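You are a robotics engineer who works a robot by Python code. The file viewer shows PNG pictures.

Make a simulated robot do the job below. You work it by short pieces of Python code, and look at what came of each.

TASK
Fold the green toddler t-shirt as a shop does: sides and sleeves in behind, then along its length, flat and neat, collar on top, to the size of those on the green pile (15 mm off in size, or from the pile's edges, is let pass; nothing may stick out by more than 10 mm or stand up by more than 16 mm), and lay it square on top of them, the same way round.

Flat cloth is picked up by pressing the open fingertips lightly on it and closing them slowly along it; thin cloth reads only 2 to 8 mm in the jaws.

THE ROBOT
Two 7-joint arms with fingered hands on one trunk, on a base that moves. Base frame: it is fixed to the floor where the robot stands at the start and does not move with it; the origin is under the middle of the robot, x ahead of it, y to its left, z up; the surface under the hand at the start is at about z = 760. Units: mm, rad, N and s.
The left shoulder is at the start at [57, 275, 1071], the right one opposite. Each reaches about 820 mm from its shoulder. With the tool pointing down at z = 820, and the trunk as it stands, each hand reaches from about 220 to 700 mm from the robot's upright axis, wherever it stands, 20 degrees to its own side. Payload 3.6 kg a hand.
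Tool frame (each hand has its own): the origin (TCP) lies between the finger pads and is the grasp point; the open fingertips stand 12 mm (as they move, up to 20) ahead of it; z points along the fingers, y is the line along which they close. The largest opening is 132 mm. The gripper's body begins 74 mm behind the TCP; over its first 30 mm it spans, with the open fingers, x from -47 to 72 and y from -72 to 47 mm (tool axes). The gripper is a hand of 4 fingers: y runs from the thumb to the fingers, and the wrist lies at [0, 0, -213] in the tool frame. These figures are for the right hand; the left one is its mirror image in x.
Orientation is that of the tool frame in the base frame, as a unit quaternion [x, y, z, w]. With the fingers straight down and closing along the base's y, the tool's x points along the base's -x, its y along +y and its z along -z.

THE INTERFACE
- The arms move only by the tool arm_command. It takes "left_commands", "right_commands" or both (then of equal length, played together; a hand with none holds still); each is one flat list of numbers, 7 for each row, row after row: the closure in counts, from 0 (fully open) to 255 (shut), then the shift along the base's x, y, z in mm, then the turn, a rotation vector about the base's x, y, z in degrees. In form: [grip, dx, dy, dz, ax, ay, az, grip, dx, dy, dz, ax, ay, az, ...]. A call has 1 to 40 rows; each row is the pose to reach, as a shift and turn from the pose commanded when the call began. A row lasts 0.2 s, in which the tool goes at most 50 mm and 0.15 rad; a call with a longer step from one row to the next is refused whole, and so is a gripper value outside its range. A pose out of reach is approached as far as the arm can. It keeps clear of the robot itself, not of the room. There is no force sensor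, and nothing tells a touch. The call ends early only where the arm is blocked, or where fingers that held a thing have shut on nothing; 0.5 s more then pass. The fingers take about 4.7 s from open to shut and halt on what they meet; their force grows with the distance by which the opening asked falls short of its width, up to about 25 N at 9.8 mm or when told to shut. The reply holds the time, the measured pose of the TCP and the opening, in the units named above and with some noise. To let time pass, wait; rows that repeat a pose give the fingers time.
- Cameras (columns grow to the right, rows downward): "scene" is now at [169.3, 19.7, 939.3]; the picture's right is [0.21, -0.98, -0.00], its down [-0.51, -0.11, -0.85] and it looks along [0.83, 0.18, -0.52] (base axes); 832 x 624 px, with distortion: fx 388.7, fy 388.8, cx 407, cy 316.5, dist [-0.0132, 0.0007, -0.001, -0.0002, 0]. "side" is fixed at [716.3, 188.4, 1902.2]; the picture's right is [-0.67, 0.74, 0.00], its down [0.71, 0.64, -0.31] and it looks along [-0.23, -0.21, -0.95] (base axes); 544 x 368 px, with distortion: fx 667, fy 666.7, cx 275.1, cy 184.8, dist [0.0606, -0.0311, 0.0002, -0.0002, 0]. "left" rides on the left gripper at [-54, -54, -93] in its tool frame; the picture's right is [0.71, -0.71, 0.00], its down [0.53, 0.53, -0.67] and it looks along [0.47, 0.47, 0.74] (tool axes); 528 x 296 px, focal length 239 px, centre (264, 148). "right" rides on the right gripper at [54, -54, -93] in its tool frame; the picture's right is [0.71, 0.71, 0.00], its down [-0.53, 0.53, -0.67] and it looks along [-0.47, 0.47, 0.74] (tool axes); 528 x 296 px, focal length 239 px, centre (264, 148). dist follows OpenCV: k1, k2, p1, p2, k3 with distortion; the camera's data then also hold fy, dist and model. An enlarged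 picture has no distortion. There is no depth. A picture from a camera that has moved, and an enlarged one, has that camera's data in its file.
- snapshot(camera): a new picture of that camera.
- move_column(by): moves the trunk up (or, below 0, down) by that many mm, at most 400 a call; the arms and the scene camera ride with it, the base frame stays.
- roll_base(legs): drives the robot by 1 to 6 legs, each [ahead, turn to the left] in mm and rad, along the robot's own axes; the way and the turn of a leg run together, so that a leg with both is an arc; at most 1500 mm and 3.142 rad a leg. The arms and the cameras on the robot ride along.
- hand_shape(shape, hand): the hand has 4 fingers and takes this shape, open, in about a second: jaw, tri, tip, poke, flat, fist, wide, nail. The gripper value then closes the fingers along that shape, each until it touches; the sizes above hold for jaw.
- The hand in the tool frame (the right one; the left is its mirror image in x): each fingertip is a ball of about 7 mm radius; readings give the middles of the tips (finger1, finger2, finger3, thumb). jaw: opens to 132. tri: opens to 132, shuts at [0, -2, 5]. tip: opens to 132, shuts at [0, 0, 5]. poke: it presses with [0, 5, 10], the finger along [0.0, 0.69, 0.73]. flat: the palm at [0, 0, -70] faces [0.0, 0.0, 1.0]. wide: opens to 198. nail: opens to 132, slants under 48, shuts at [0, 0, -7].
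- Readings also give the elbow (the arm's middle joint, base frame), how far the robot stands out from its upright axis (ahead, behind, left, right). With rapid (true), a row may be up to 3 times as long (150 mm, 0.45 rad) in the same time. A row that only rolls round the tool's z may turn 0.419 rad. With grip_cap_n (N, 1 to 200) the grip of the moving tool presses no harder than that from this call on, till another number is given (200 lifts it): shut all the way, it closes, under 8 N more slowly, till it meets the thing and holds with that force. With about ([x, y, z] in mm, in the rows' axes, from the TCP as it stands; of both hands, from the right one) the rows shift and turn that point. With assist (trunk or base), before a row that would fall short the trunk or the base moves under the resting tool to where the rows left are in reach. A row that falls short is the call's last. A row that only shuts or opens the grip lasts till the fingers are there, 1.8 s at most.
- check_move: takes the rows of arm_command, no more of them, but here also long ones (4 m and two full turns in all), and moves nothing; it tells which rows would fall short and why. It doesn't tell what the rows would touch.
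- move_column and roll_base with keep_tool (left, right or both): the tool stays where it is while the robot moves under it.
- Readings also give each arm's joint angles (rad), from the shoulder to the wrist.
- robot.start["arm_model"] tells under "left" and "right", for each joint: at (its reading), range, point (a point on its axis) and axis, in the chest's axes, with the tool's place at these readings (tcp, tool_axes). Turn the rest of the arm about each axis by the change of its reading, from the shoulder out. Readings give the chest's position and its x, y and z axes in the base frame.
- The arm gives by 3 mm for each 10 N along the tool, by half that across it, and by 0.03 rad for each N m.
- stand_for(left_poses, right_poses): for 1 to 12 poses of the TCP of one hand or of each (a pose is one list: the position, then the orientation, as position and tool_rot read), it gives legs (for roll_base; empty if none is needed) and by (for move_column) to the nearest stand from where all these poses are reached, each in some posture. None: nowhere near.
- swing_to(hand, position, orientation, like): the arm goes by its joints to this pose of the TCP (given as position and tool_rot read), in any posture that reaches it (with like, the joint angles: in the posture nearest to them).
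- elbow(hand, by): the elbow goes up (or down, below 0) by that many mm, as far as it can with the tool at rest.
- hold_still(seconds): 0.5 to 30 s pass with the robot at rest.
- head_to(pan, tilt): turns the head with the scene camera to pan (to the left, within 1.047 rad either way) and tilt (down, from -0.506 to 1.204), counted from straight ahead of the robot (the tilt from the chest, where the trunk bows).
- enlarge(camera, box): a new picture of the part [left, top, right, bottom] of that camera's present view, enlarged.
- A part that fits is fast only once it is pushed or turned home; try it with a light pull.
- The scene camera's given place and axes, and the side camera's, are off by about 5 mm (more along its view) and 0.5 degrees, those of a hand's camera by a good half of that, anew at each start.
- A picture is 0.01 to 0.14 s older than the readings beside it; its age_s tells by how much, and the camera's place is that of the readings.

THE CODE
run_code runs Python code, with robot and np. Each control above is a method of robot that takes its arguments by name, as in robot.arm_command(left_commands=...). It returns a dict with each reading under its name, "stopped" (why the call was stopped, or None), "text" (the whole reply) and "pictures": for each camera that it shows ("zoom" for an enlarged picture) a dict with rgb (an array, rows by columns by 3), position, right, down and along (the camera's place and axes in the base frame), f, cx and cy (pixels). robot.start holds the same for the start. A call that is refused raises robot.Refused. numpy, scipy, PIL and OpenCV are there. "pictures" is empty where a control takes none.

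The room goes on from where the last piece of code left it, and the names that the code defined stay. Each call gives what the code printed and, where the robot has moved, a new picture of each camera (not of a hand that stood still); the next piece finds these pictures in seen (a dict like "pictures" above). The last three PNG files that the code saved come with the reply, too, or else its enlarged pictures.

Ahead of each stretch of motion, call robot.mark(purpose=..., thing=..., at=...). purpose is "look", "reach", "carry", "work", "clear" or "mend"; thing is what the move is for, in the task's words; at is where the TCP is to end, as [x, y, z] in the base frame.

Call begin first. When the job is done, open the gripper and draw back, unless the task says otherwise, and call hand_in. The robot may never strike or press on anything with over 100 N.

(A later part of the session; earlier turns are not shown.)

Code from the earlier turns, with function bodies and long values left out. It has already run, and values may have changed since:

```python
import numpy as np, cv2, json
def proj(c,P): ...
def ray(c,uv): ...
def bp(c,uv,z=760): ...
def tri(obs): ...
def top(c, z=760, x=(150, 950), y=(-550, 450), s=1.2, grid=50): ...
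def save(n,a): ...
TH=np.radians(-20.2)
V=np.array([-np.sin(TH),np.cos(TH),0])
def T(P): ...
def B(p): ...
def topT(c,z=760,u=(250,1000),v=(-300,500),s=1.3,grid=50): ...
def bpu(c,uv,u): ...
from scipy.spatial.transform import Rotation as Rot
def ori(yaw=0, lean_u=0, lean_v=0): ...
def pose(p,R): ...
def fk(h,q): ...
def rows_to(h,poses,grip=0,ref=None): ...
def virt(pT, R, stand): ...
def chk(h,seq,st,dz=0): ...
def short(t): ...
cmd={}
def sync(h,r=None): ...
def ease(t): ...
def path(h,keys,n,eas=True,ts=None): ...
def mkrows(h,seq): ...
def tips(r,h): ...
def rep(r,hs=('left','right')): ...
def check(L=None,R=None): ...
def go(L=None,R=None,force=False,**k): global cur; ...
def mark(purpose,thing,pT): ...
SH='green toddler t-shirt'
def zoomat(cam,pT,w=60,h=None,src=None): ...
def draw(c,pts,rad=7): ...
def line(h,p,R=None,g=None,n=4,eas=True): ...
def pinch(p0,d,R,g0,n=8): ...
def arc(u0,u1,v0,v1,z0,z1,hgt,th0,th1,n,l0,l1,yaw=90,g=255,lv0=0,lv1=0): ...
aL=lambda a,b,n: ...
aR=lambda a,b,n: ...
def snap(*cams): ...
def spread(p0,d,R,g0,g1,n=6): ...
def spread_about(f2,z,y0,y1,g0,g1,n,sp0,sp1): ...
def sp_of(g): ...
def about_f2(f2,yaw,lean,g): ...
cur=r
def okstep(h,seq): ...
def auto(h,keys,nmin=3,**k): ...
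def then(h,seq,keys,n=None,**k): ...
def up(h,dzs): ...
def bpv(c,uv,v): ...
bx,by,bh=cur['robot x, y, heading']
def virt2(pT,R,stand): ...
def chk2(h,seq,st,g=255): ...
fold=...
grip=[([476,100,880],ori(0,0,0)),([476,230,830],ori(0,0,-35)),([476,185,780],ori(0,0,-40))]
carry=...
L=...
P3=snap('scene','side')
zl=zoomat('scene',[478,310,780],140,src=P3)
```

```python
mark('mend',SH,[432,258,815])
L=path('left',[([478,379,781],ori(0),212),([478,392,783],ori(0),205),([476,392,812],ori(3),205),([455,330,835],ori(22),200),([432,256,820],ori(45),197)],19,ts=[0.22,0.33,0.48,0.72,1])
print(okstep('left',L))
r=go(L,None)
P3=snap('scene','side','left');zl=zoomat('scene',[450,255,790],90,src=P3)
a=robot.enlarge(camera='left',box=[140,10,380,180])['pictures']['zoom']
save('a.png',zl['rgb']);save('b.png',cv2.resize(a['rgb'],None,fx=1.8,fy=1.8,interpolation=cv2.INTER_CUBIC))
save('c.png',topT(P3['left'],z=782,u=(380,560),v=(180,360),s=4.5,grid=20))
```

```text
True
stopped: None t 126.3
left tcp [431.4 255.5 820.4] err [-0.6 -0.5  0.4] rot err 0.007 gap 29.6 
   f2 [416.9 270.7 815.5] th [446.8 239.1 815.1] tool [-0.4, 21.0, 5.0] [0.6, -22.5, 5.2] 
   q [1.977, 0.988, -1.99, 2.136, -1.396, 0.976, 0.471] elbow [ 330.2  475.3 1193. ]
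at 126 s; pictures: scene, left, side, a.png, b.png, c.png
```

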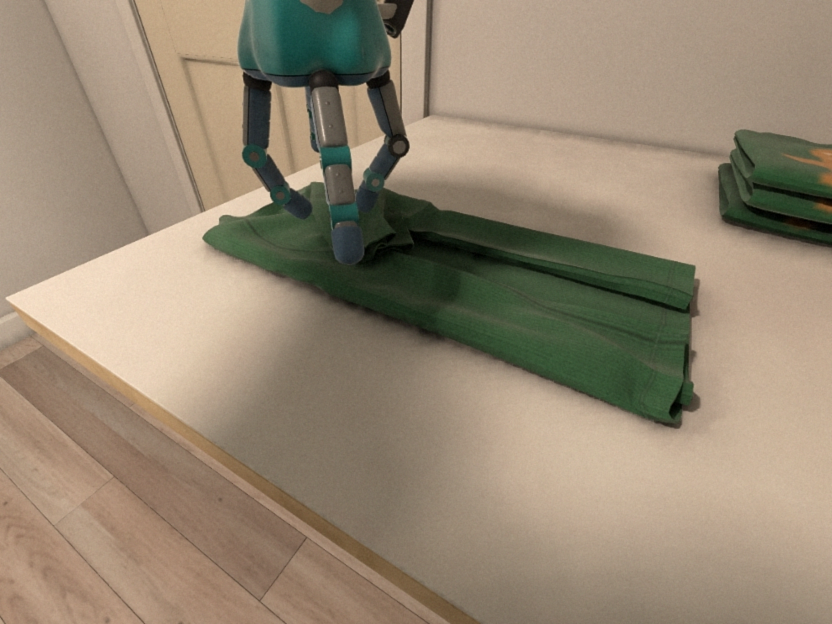

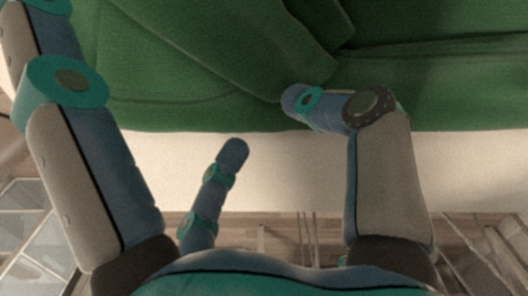

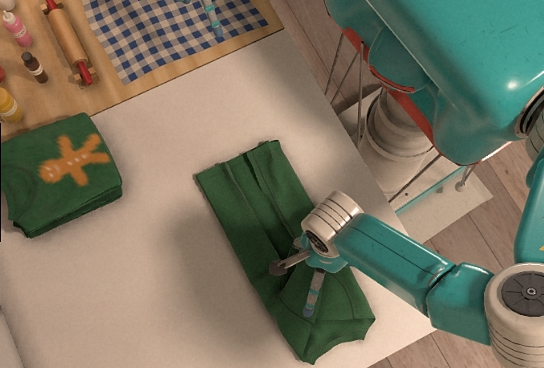

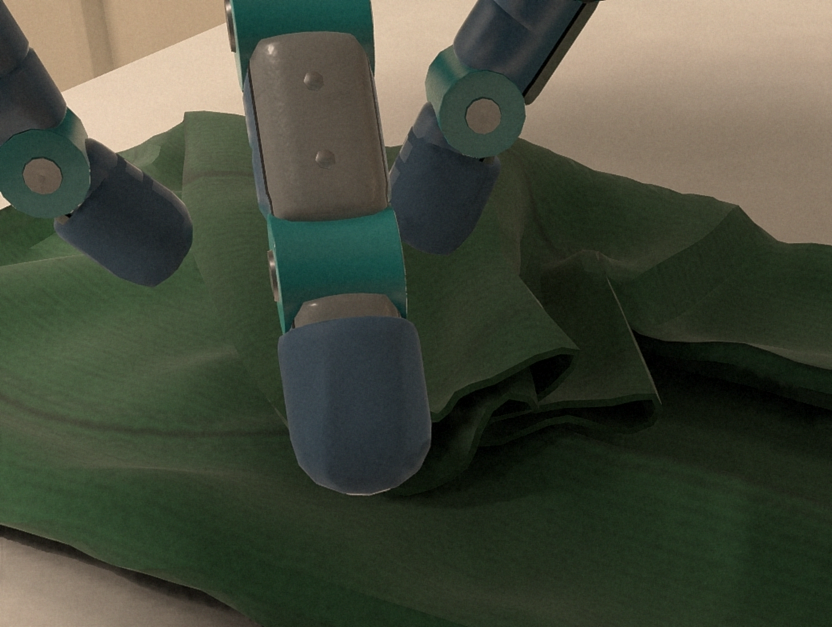

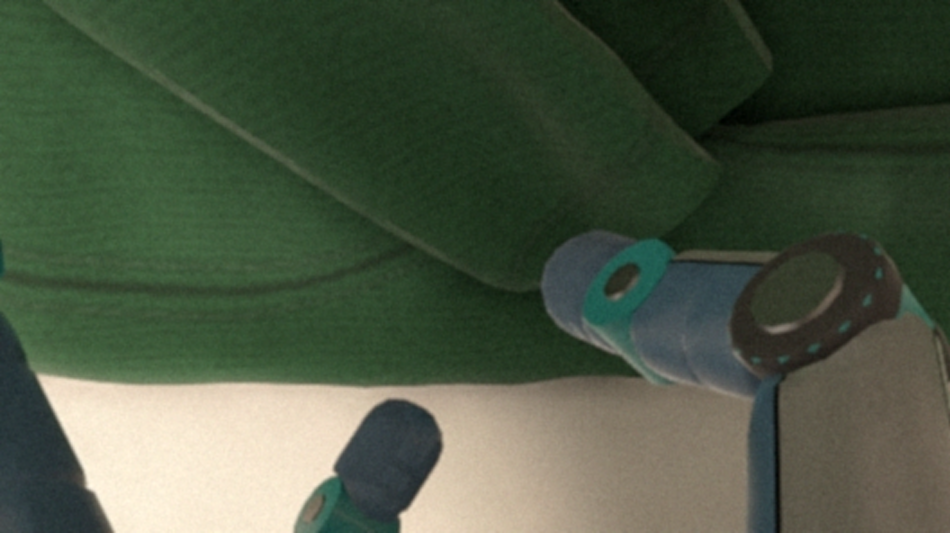

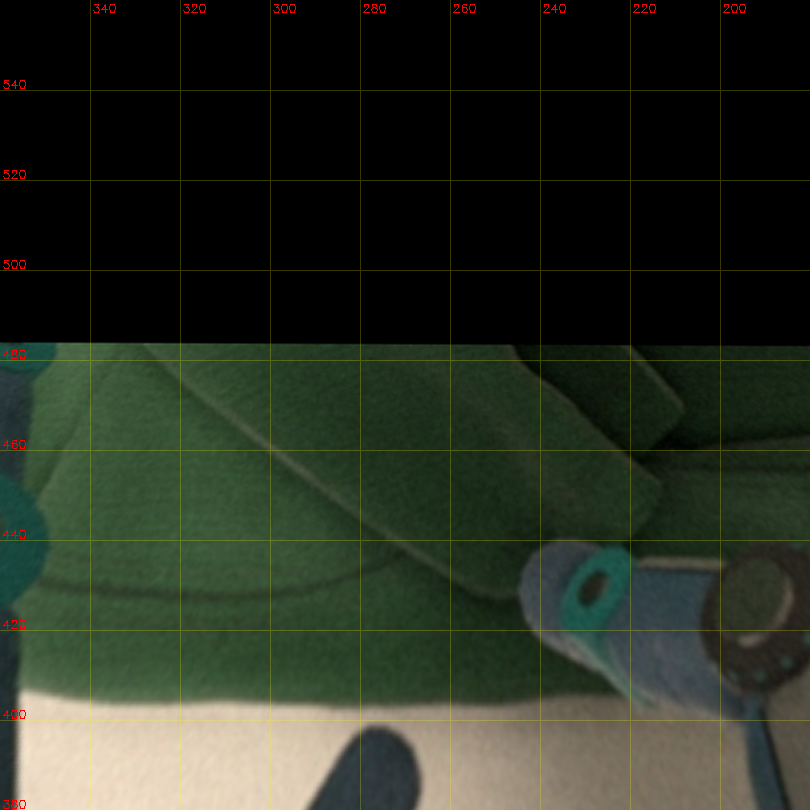

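```python
L=line('left',[439,257,783],ori(52),197,n=6)
L+=pinch([439,257,783],[0,0,-2.5],ori(52),197,7)[1:]
r=go(L,None)
P3=snap('scene','side','left');zl=zoomat('scene',[450,255,790],90,src=P3)
a=robot.enlarge(camera='left',box=[140,30,380,200])['pictures']['zoom']
save('a.png',zl['rgb']);save('b.png',cv2.resize(a['rgb'],None,fx=1.8,fy=1.8,interpolation=cv2.INTER_CUBIC))
```

```text
stopped: None t 130.3
left tcp [438.7 256.9 780.8] err [-0.3 -0.1  0.3] rot err 0.003 gap 13.7 
   f2 [435.5 259.8 779.3] th [445.1 252.5 778.6] tool [-0.4, 4.3, 1.5] [-0.5, -7.7, 2.2] 
   q [1.913, 0.927, -2.042, 2.089, -1.478, 0.897, 0.623] elbow [ 345.9  467.  1173.1]
at 130 s; pictures: scene, left, side, a.png, b.png
```

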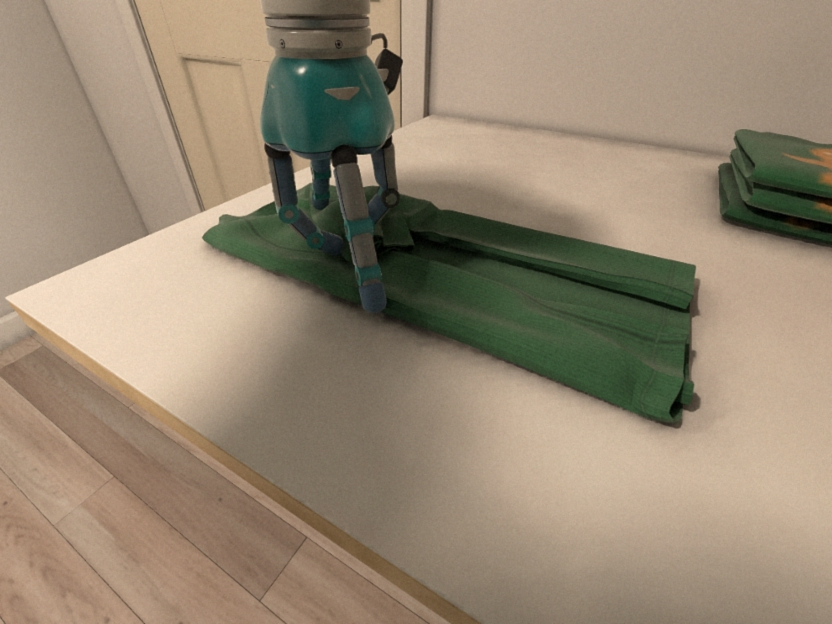

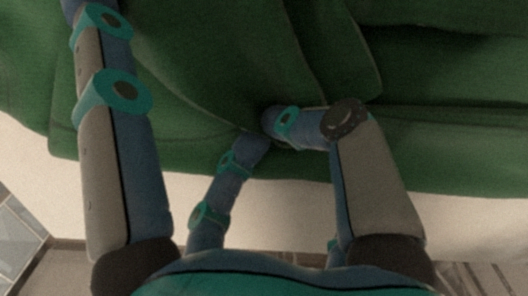

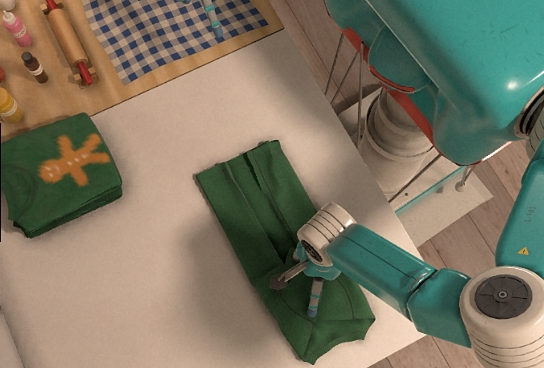

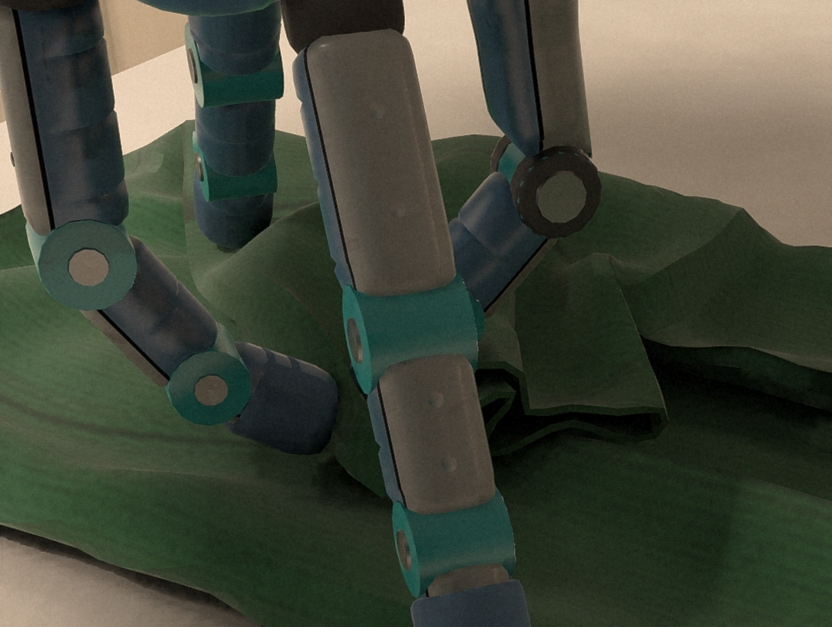

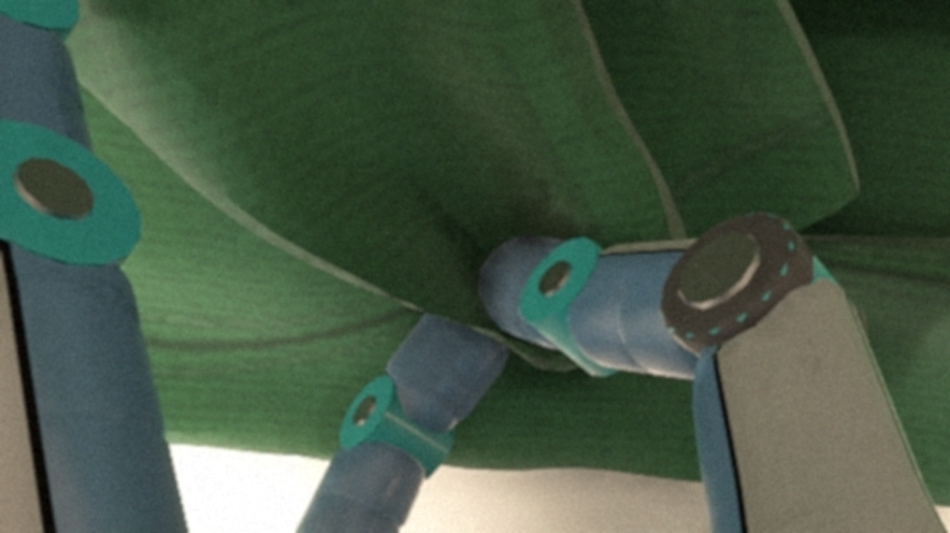

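```python
mark('mend',SH,[417,304,786])
L=path('left',[([438,262,808],ori(50),255),([426,292,815],ori(42),255),([416,305,800],ori(38),255),([416,305,788],ori(38),255)],12)
r=go(L,None)
P3=snap('scene','side','left');zl=zoomat('scene',[460,280,790],120,src=P3)
save('a.png',zl['rgb'])
save('c.png',topT(P3['side'],z=770,u=(340,660),v=(-50,470),s=2.6))
```

```text
stopped: None t 133.0
left tcp [415.5 304.4 787.9] err [-0.5 -0.6 -0.1] rot err 0.005 gap 13.3 
   f2 [413.1 308.  786.4] th [420.6 298.6 785.7] tool [-0.4, 4.3, 1.5] [-0.5, -7.7, 2.2] 
   q [1.913, 1.107, -2.084, 2.199, -1.531, 0.911, 0.319] elbow [ 308.9  510.1 1177. ]
at 133 s; pictures: scene, left, side, a.png, c.png
```

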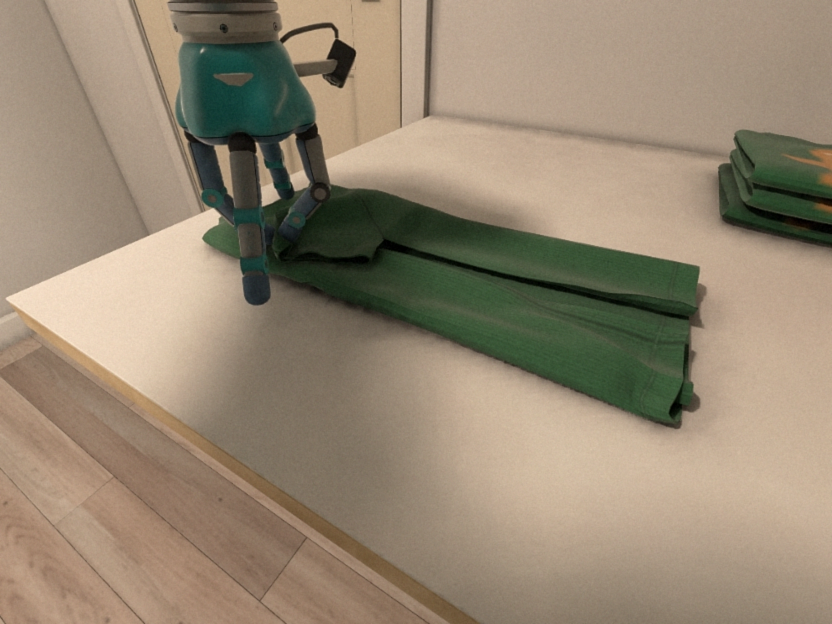

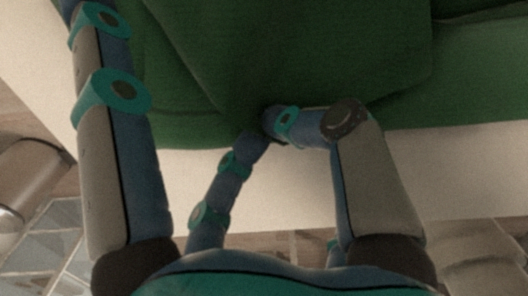

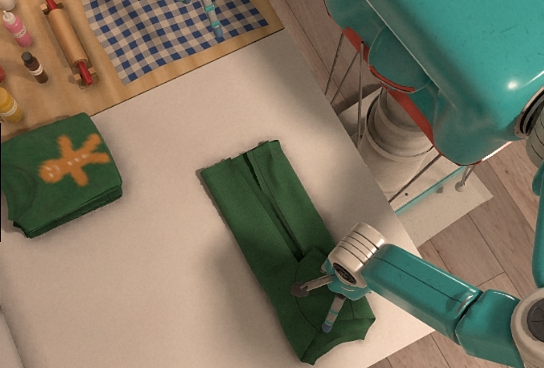

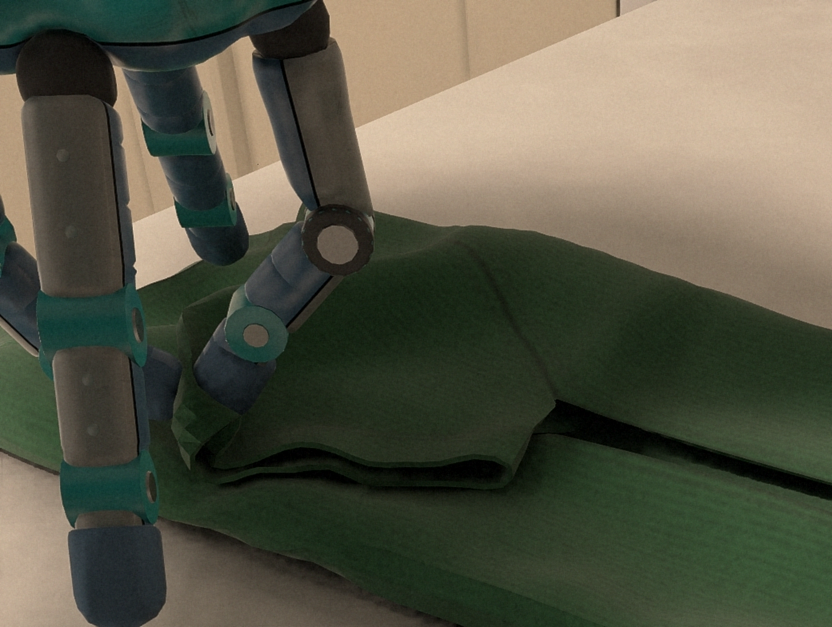

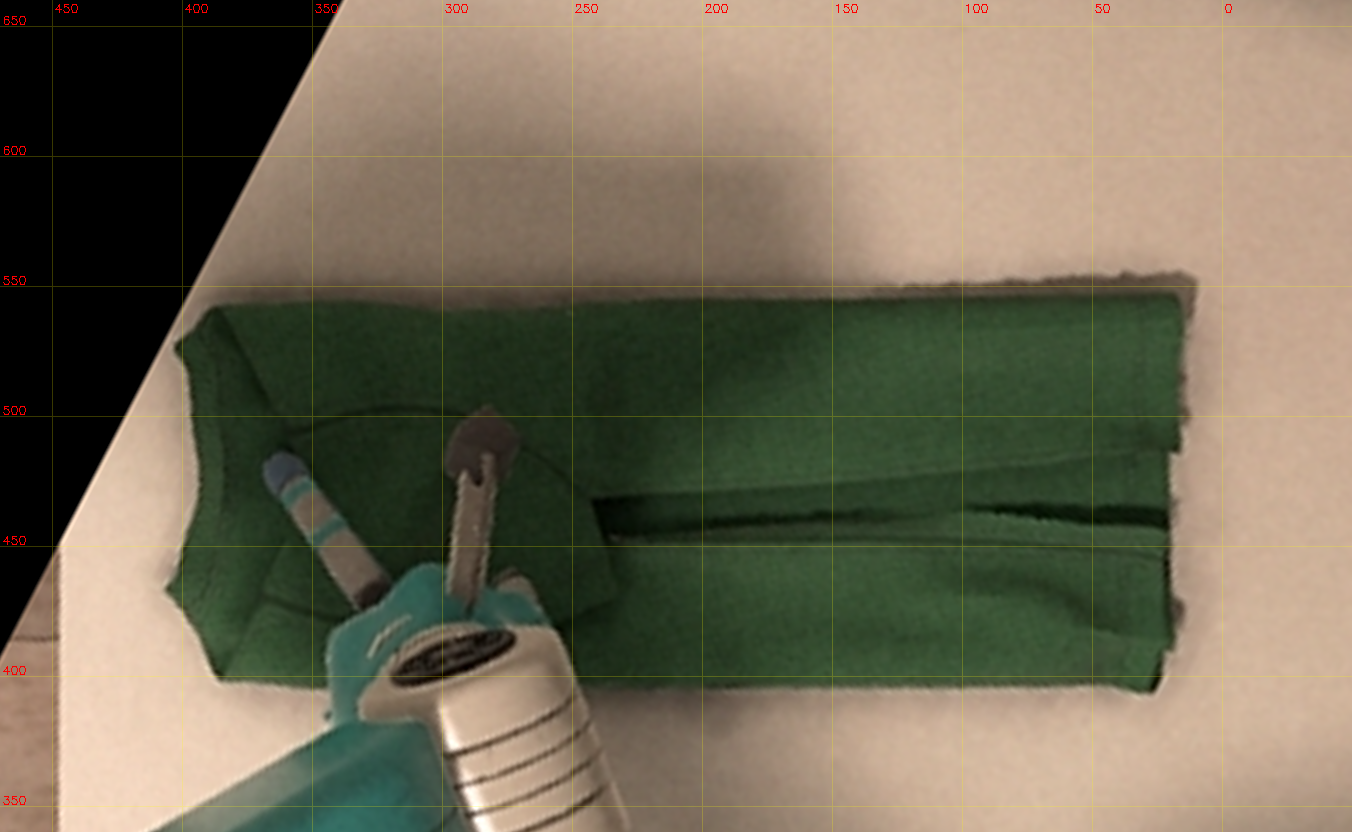

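```python
L=line('left',[437,303,785],n=6)
r=go(L,None)
P3=snap('scene','side','left');zl=zoomat('scene',[460,280,790],120,src=P3)
save('a.png',zl['rgb'])
save('c.png',topT(P3['side'],z=770,u=(340,660),v=(-50,470),s=2.6))
```

```text
stopped: None t 134.7
left tcp [437.  302.9 785. ] err [-0.  -0.1  0. ] rot err 0.005 gap 13.3 
   f2 [434.6 306.5 783.5] th [442.1 297.2 782.8] tool [-0.4, 4.3, 1.5] [-0.5, -7.7, 2.2] 
   q [1.892, 1.073, -2.061, 2.112, -1.489, 0.916, 0.26] elbow [ 317.6  503.8 1172. ]
at 135 s; pictures: scene, left, side, a.png, c.png
```

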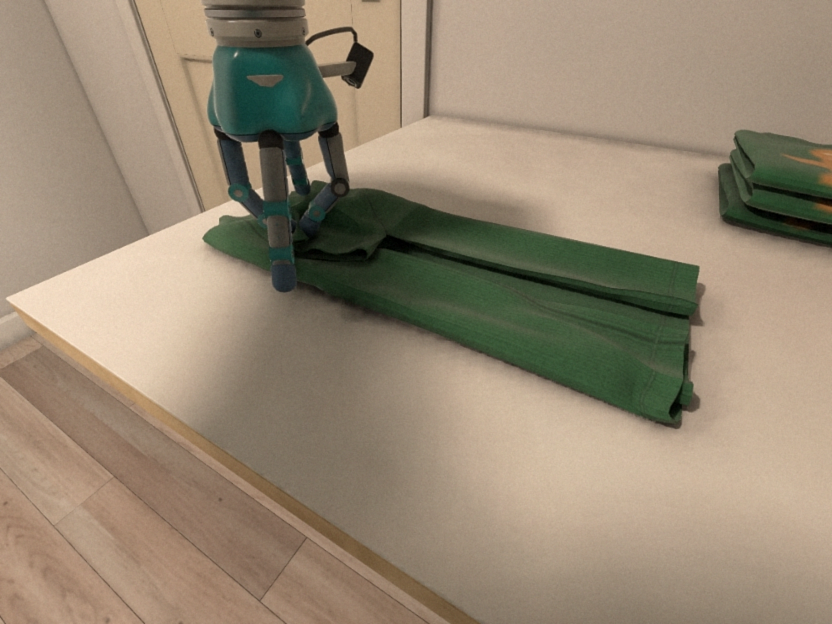

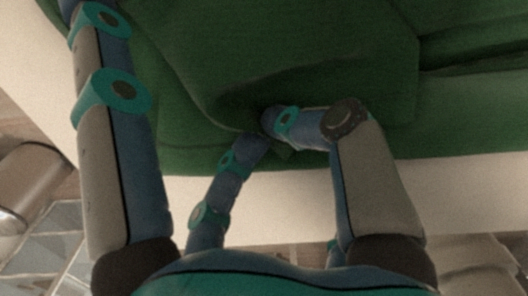

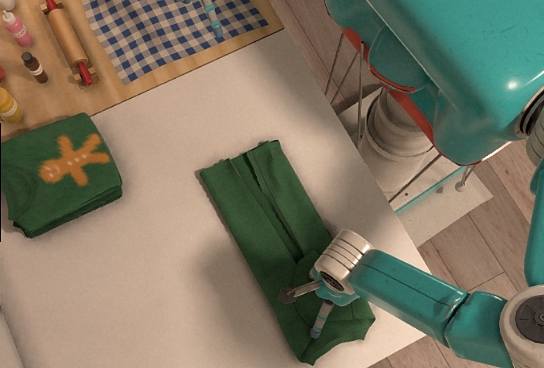

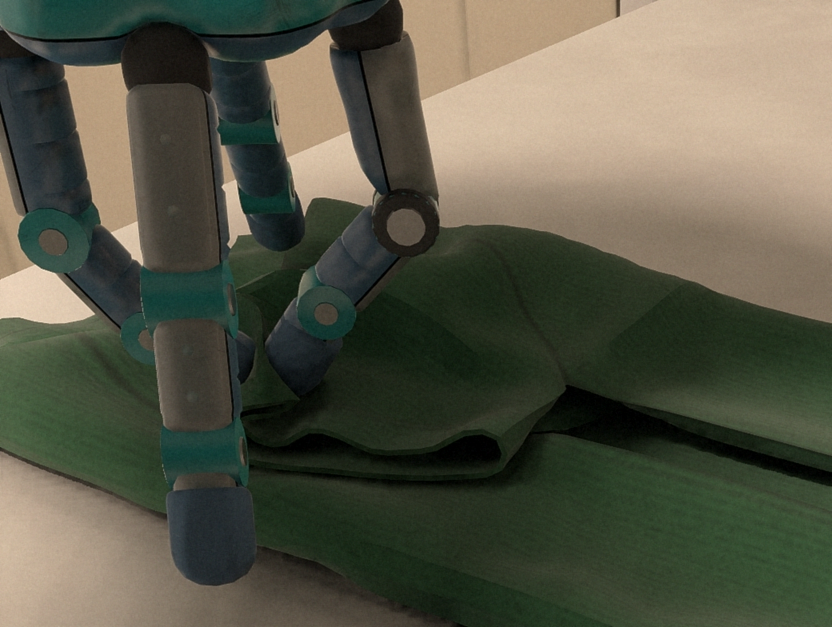

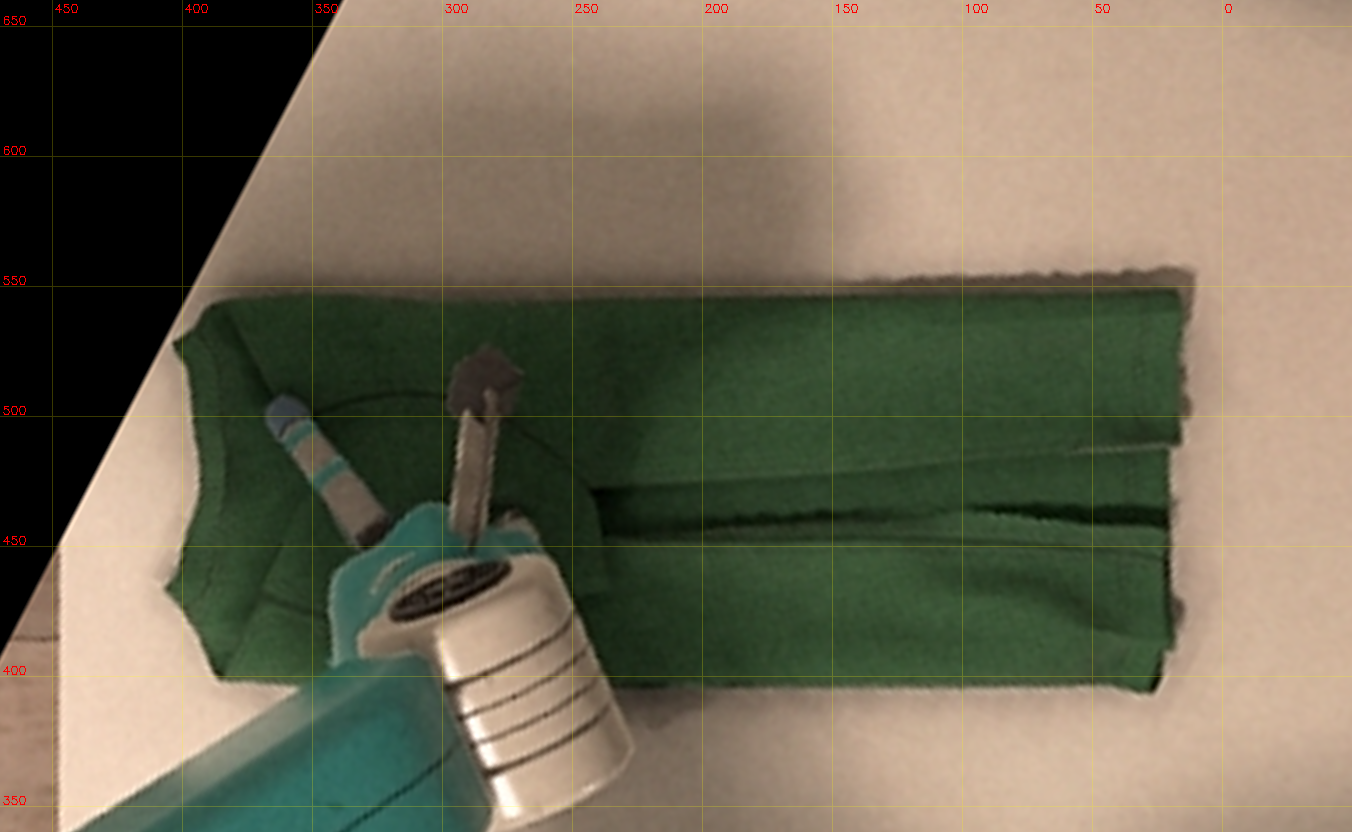

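```python
def sgrip(h,yaw,lam,fwd=0):
    # side grip: hand leans outward by lam; then pitched forward by fwd about v
    s=-1 if h=='left' else 1
    return Rot.from_rotvec(-V*np.radians(fwd))*ori(yaw,0,s*lam)
def chkboth(Ls,Rs,st):
    L=[(*virt2(np.array(p,float),R,st),g) for p,R,g in Ls];R_=[(*virt2(np.array(p,float),R,st),g) for p,R,g in Rs]
    t=check(L,R_)
    return 'ok' if t.startswith('every') else ' || '.join(l.split('; another')[0].split('; the last')[0].split('; with assist')[0].replace(' (1 is at the shoulder)','').replace(' would fall short','') for l in t.split('\n'))
def rot_plan(v0,uh,sL=312,sR=68,yL=90,yR=-90,n=4):
    c0=np.array([473,18+(sL+sR)/2]);c1=np.array([uh-(sL+sR)/2,v0]);hh=(sL-sR)/2
    Ls=[([470,330,830],ori(yL),40)];Rs=[([450,-100,900],ori(0),40),([470,70,830],ori(yR),40)];Ls=[([440,310,830],ori(40),40)]+Ls
    for k in np.linspace(0,1,n+1):
        a=np.radians(90*k);c=c0+(c1-c0)*k;d=np.array([-np.sin(a),np.cos(a)])
        Ls.append(([*(c+hh*d),776],ori(yL+90*k),5));Rs.append(([*(c-hh*d),776],ori(yR+90*k),5))
    return Ls,Rs
for st in [(71,24.5,6.4),(50,22,6.4),(30,20,6.4),(30,20,12),(10,18,12)]:
    for v0,uh in [(95,650),(120,650)]:
        print(st,v0,uh,chkboth(*rot_plan(v0,uh),st))
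```

```text
(71, 24.5, 6.4) 95 650 left hand: row 7 (row 7: joint 6, 7 at its end; short by 39.0 mm and 0.209 rad || right hand: row 2, 3, 4 (row 2: joint 7 at its end; short by 61.0 mm and 1.553 rad
(71, 24.5, 6.4) 120 650 left hand: row 7 (row 7: joint 6, 7 at its end; short by 31.0 mm and 0.192 rad || right hand: row 2, 3, 4 (row 2: joint 7 at its end; short by 61.0 mm and 1.553 rad
(50, 22, 6.4) 95 650 left hand: row 7 (row 7: the arm would meet the robot's body; short by 13.0 mm and 0.07 rad || right hand: row 2, 3, 4 (row 2: joint 7 at its end; short by 65.0 mm and 1.641 rad
(50, 22, 6.4) 120 650 right hand: row 2, 3, 4 (row 2: joint 7 at its end; short by 65.0 mm and 1.641 rad
(30, 20, 6.4) 95 650 right hand: row 2, 3, 4 (row 2: joint 7 at its end; short by 67.0 mm and 1.71 rad
(30, 20, 6.4) 120 650 right hand: row 2, 3, 4 (row 2: joint 7 at its end; short by 67.0 mm and 1.71 rad
(30, 20, 12) 95 650 right hand: row 2, 3, 4 (row 2: joint 7 at its end; short by 64.0 mm and 1.623 rad
(30, 20, 12) 120 650 right hand: row 2, 3, 4 (row 2: joint 7 at its end; short by 64.0 mm and 1.623 rad
(10, 18, 12) 95 650 right hand: row 2, 3, 4 (row 2: joint 7 at its end; short by 67.0 mm and 1.693 rad
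(10, 18, 12) 120 650 right hand: row 2, 3, 4 (row 2: joint 7 at its end; short by 67.0 mm and 1.693 rad
at 135 s; pictures: scene, side
```

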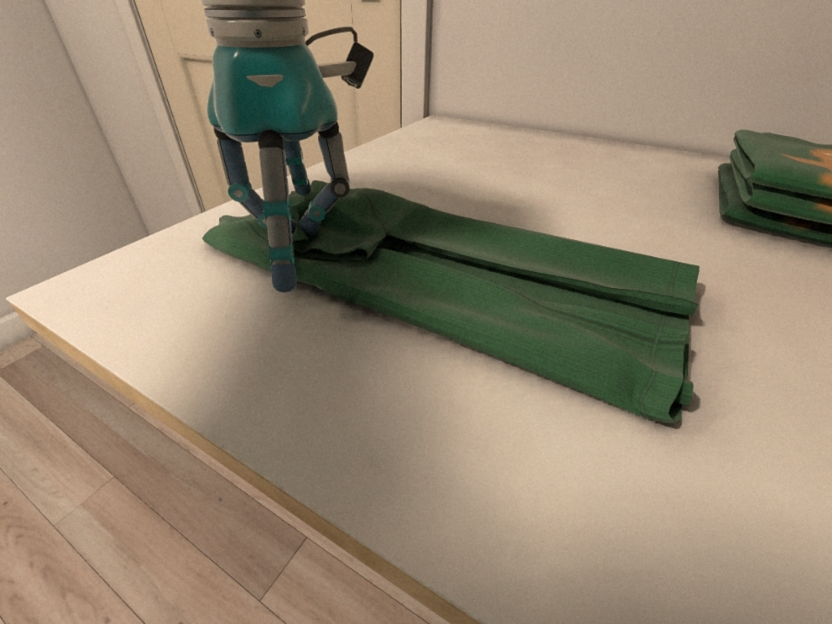

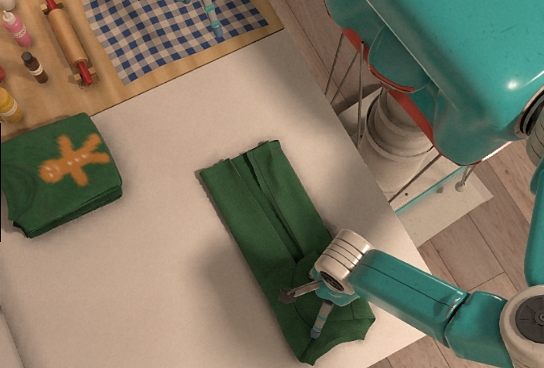

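```python
def mkrows(h,seq):
    p0,R0,_=cmd[h];out=[];prev=np.zeros(3)
    for p,R,g in seq:
        w=(R*R0.inv()).as_rotvec();m=np.linalg.norm(w)
        if m>1e-6:
            c=[w*(1+2*np.pi*k/m) for k in (-1,0,1)];w=min(c,key=lambda x:np.linalg.norm(x-prev))
        prev=w
        out+=[int(round(g)),*[float(x) for x in B(np.asarray(p,float)-p0)],*[float(x) for x in np.degrees(w)]]
    return out
def hemfold(v0,uh,yL0,yR0,lam0=30,lamm=55,lam1=35,n=6):
    Ls=[];Rs=[]
    for k in np.linspace(0,1,n+1):
        th=np.pi*k;u=uh-18-(1-np.cos(th))/2*335;z=778+150*np.sin(th)+15*k
        lam=lam0+(lam1-lam0)*k+(lamm-(lam0+lam1)/2)*np.sin(th)
        Ls.append(([u,v0+72,z],sgrip('left',yL0-180*k,lam),255));Rs.append(([u,v0-72,z],sgrip('right',yR0+180*k,lam),255))
    return Ls,Rs
for st in [(50,22,6.4),(30,20,6.4),(30,20,12),(10,18,12)]:
  for v0,uh in [(120,650)]:
    Ls,Rs=rot_plan(v0,uh,n=2)
    Rs=[([440,-150,900],ori(30),40),([460,0,860],ori(-30),40)]+Rs[1:];Ls=[Ls[0]]+Ls
    print(st,v0,uh,'rot:',chkboth(Ls,Rs,st))
    for yR in (0,-180):
        L2,R2=hemfold(v0,uh,180,yR)
        preL=[([400,250,880],ori(90),200),([500,220,850],sgrip('left',150,15),200)]
        preR=[([480,-100,880],ori(10),200),([540,-20,850],sgrip('right',yR/2,15),200)]
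        print('    fold',yR,chkboth(preL+L2,preR+R2,st))
```

```text
(50, 22, 6.4) 120 650 rot: ok
    fold 0 ok
    fold -180 ok
(30, 20, 6.4) 120 650 rot: ok
    fold 0 ok
    fold -180 ok
(30, 20, 12) 120 650 rot: ok
    fold 0 left hand: row 3 (row 3: the arm is stretched; short by 10.0 mm and 0.035 rad || right hand: row 8, 9 (row 8: joint 4 at its end; short by 25.0 mm and 0.175 rad
    fold -180 left hand: row 3 (row 3: the arm is stretched; short by 10.0 mm and 0.035 rad || right hand: row 8, 9 (row 8: joint 4, 6 at its end; short by 16.0 mm and 0.105 rad
(10, 18, 12) 120 650 rot: ok
    fold 0 left hand: row 3, 4 (row 3: joint 4 at its end; short by 33.0 mm and 0.122 rad
    fold -180 left hand: row 3, 4 (row 3: the arm is stretched; short by 33.0 mm and 0.122 rad
at 135 s; pictures: scene, side
```

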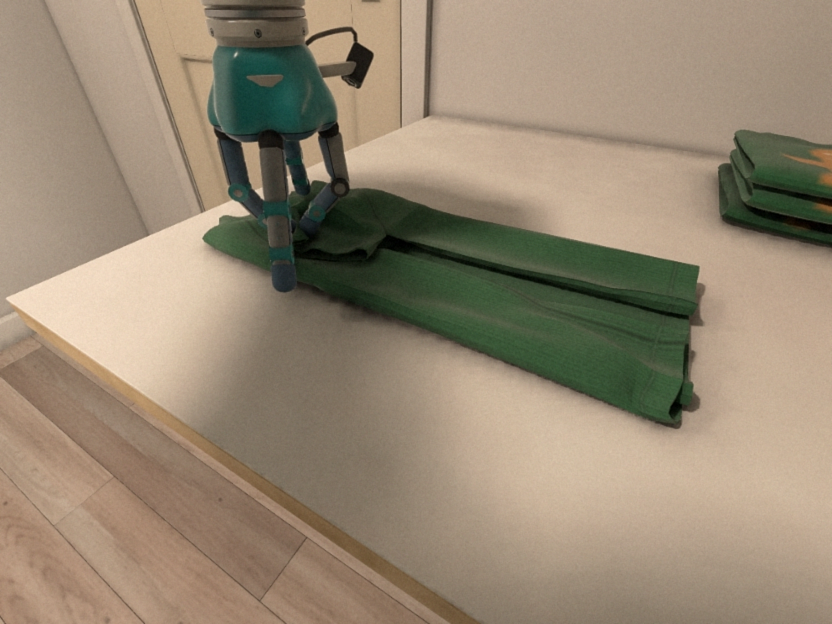

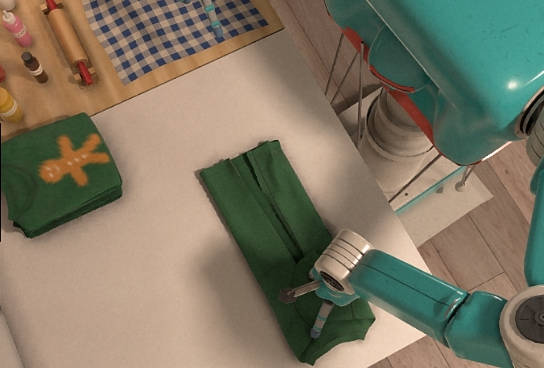

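```python
mark('clear',SH,[440,315,830])
L=path('left',[([431,311,786],ori(38),214),([427,316,791],ori(38),205),([432,320,832],ori(45),195)],11,ts=[0.45,0.65,1])
r=go(L,None)
mark('reach',SH,[467,322,776])
r=robot.roll_base(legs=[[-30,0]]);cur=r
print(r['stopped'],r['robot x, y, heading'])
bx,by,bh=cur['robot x, y, heading'];print(T([bx,by,0]),np.degrees(bh-TH))
sync('left');sync('right')
P3=snap('scene','side','left');zl=zoomat('scene',[470,300,785],120,src=P3)
save('a.png',zl['rgb'])
save('c.png',np.vstack([topT(P3['side'],z=770,u=(360,600),v=(-50,470),s=2.4),topT(P3['scene'],z=764,u=(260,600),v=(-50,470),s=2.4)]))
```

```text
stopped: None t 137.4
left tcp [431.6 320.  832.4] err [-0.4  0.   0.4] rot err 0.007 gap 29.2 
   f2 [416.1 335.4 827.4] th [447.4 304.1 828.3] tool [0.2, 21.9, 4.9] [0.1, -22.4, 4.2] 
   q [2.005, 1.189, -2.063, 2.161, -1.382, 0.991, 0.281] elbow [ 285.9  520.7 1199. ]
None [45.4, 6.6, -0.239]
[40.3 21.9  0. ] 6.506308696373325
at 138 s; pictures: scene, right, left, side, a.png, c.png
```

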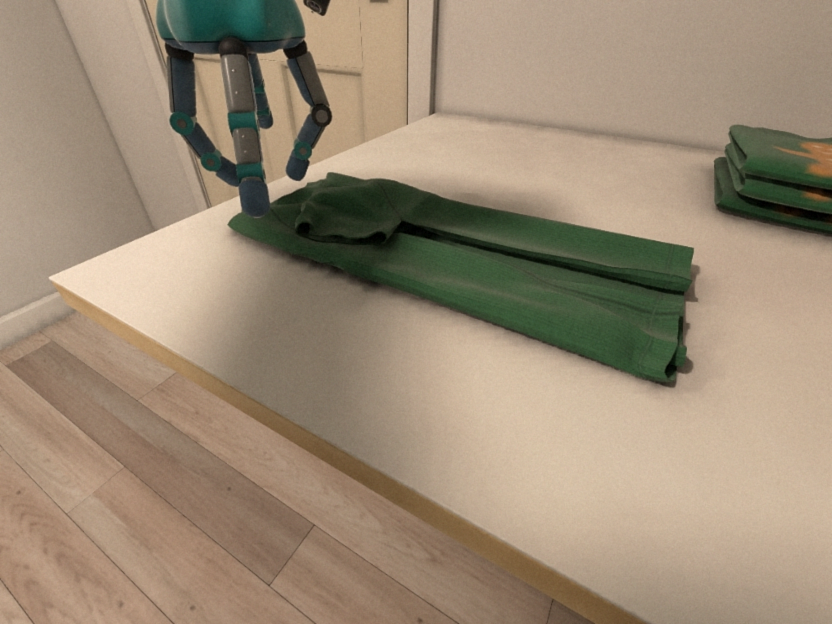

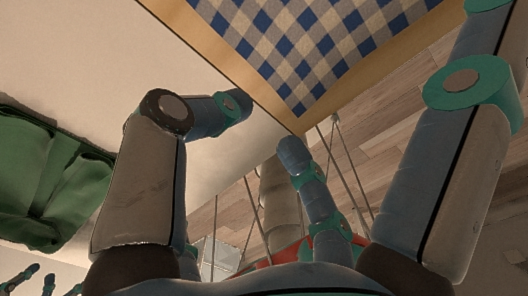

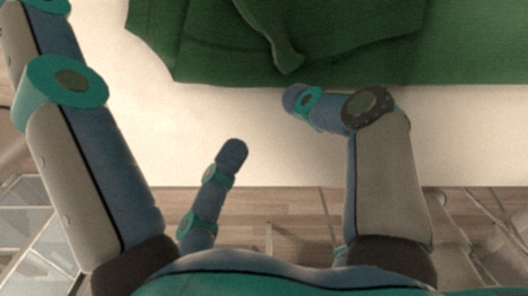

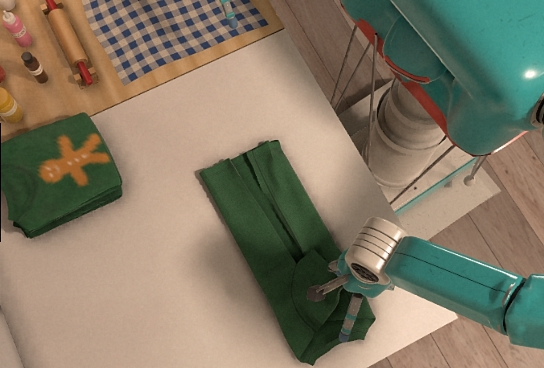

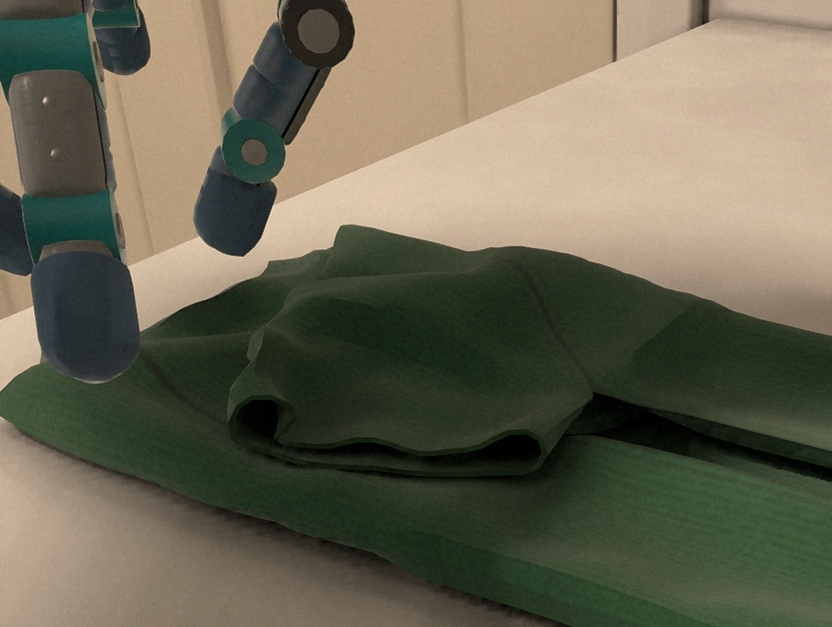

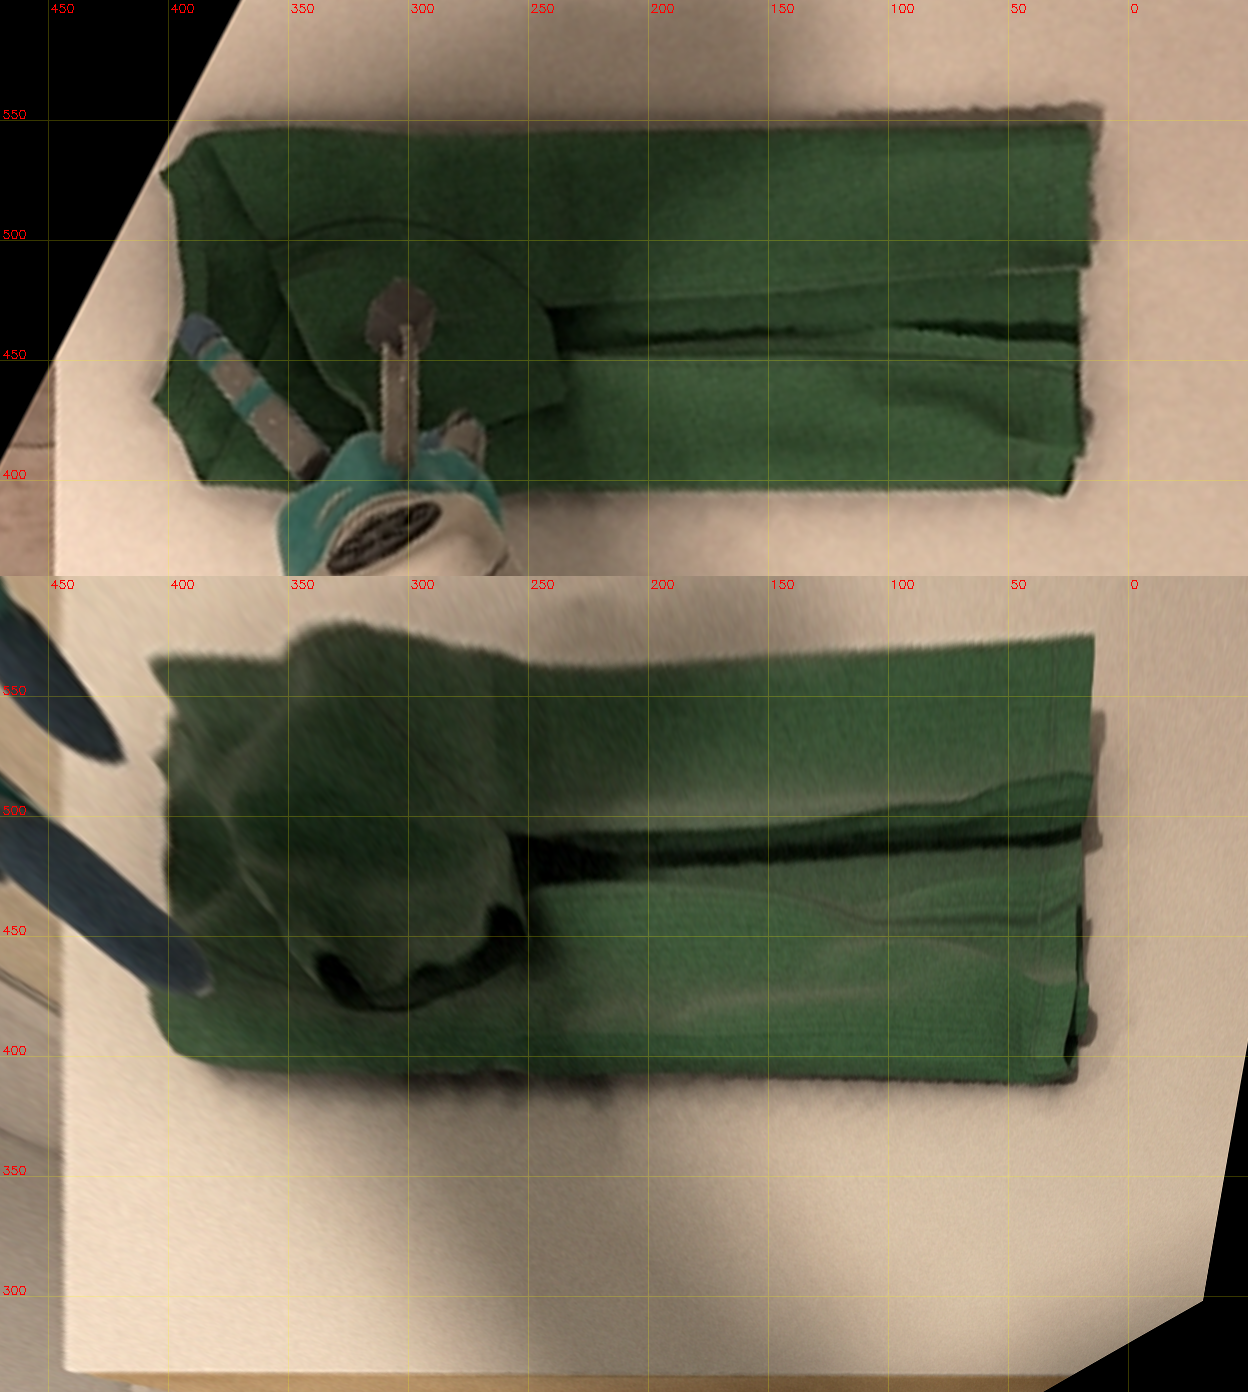

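```python
p=snap('scene','side','left','right')
save('a.png',p['scene']['rgb'])
z=zoomat('side',[480,200,770],w=150,src=p)
save('b.png',topT(z,772,u=(300,700),v=(-60,480),s=1.8))
save('c.png',p['side']['rgb'])
print(cur['text'])
```

```text
time: 138.4
left_position: [486.4, 158.3, 832.9]
left_tool_rot: [-0.213, 0.977, -0.002, 0.001]
left_finger_gap: 29.2
left_shape: tip
left_fingertips: [[-96.8, -0.6, -10.7], [0.2, 21.9, 4.9], [94.5, 0.4, -7.7], [0.1, -22.4, 4.2]]
left_joint angles: [2.005, 1.185, -2.061, 2.155, -1.377, 0.993, 0.276]
left_elbow: [419.9, 396.3, 1199.1]
right_position: [282.7, -358.5, 907.1]
right_tool_rot: [-0.571, 0.821, 0.0, 0.001]
right_finger_gap: 22.6
right_shape: tip
right_fingertips: [[96.2, 0.1, -10.0], [0.3, 18.1, 4.5], [-90.1, 0.2, -3.9], [-0.2, -17.7, 5.8]]
right_joint angles: [1.518, 1.583, -1.23, 2.428, 1.829, -1.463, -1.848]
right_elbow: [90.1, -574.1, 1145.0]
trunk travel left (down, up): [-325.0, 351.0]
robot x, y, heading: [45.4, 6.6, -0.239]
stands out: [500.0, 260.0, 540.0, 620.0]
chest position: [62.7, 3.5, 1047.4]
chest axes: [[0.9685, -0.2364, -0.0778], [0.2372, 0.9715, 0.0], [0.0755, -0.0185, 0.997]]
head pan, tilt: [0.419, 0.681]
at 138 s; pictures: a.png, b.png, c.png
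```

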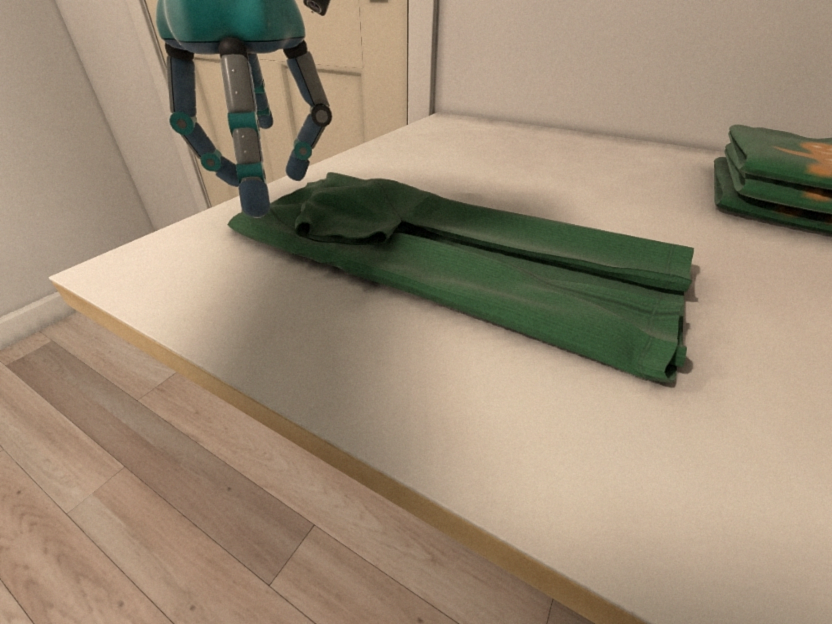

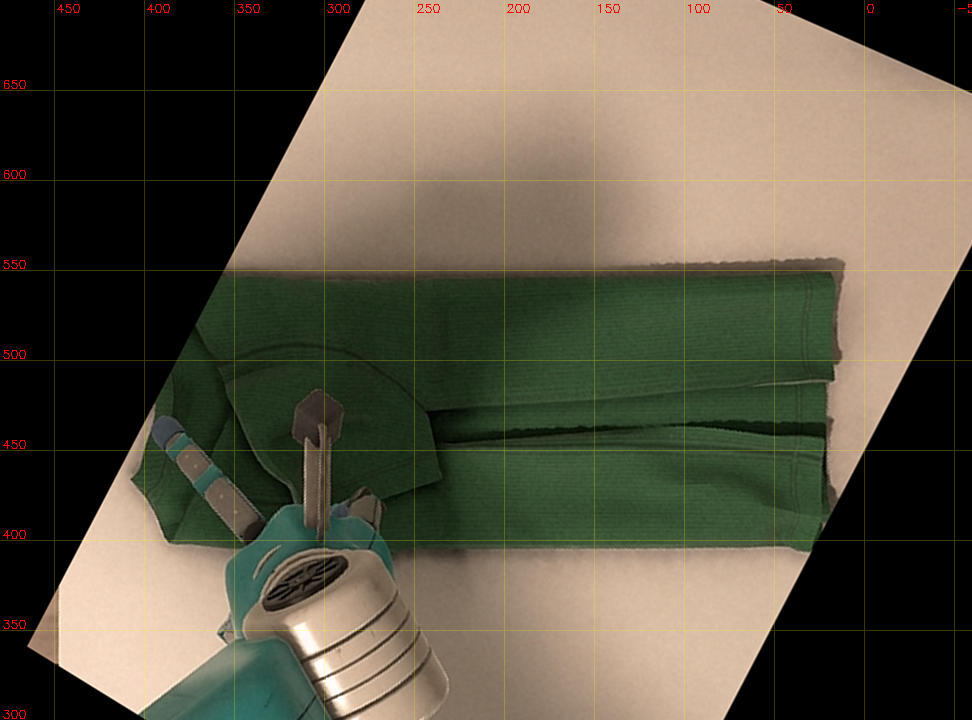

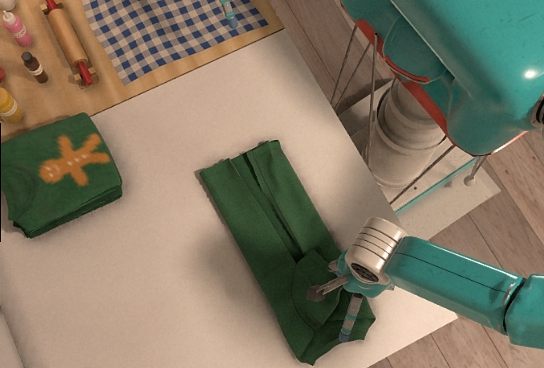

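```python
z1=zoomat('side',[770,-87,810],w=80,src=p)
save('a.png',topT(z1,815,u=(640,900),v=(-220,40),s=3,grid=20))
z2=zoomat('scene',[470,320,780],w=130,src=p)
save('b.png',z2['rgb'])
save('c.png',p['left']['rgb'])
```

```text
at 138 s; pictures: a.png, b.png, c.png
```

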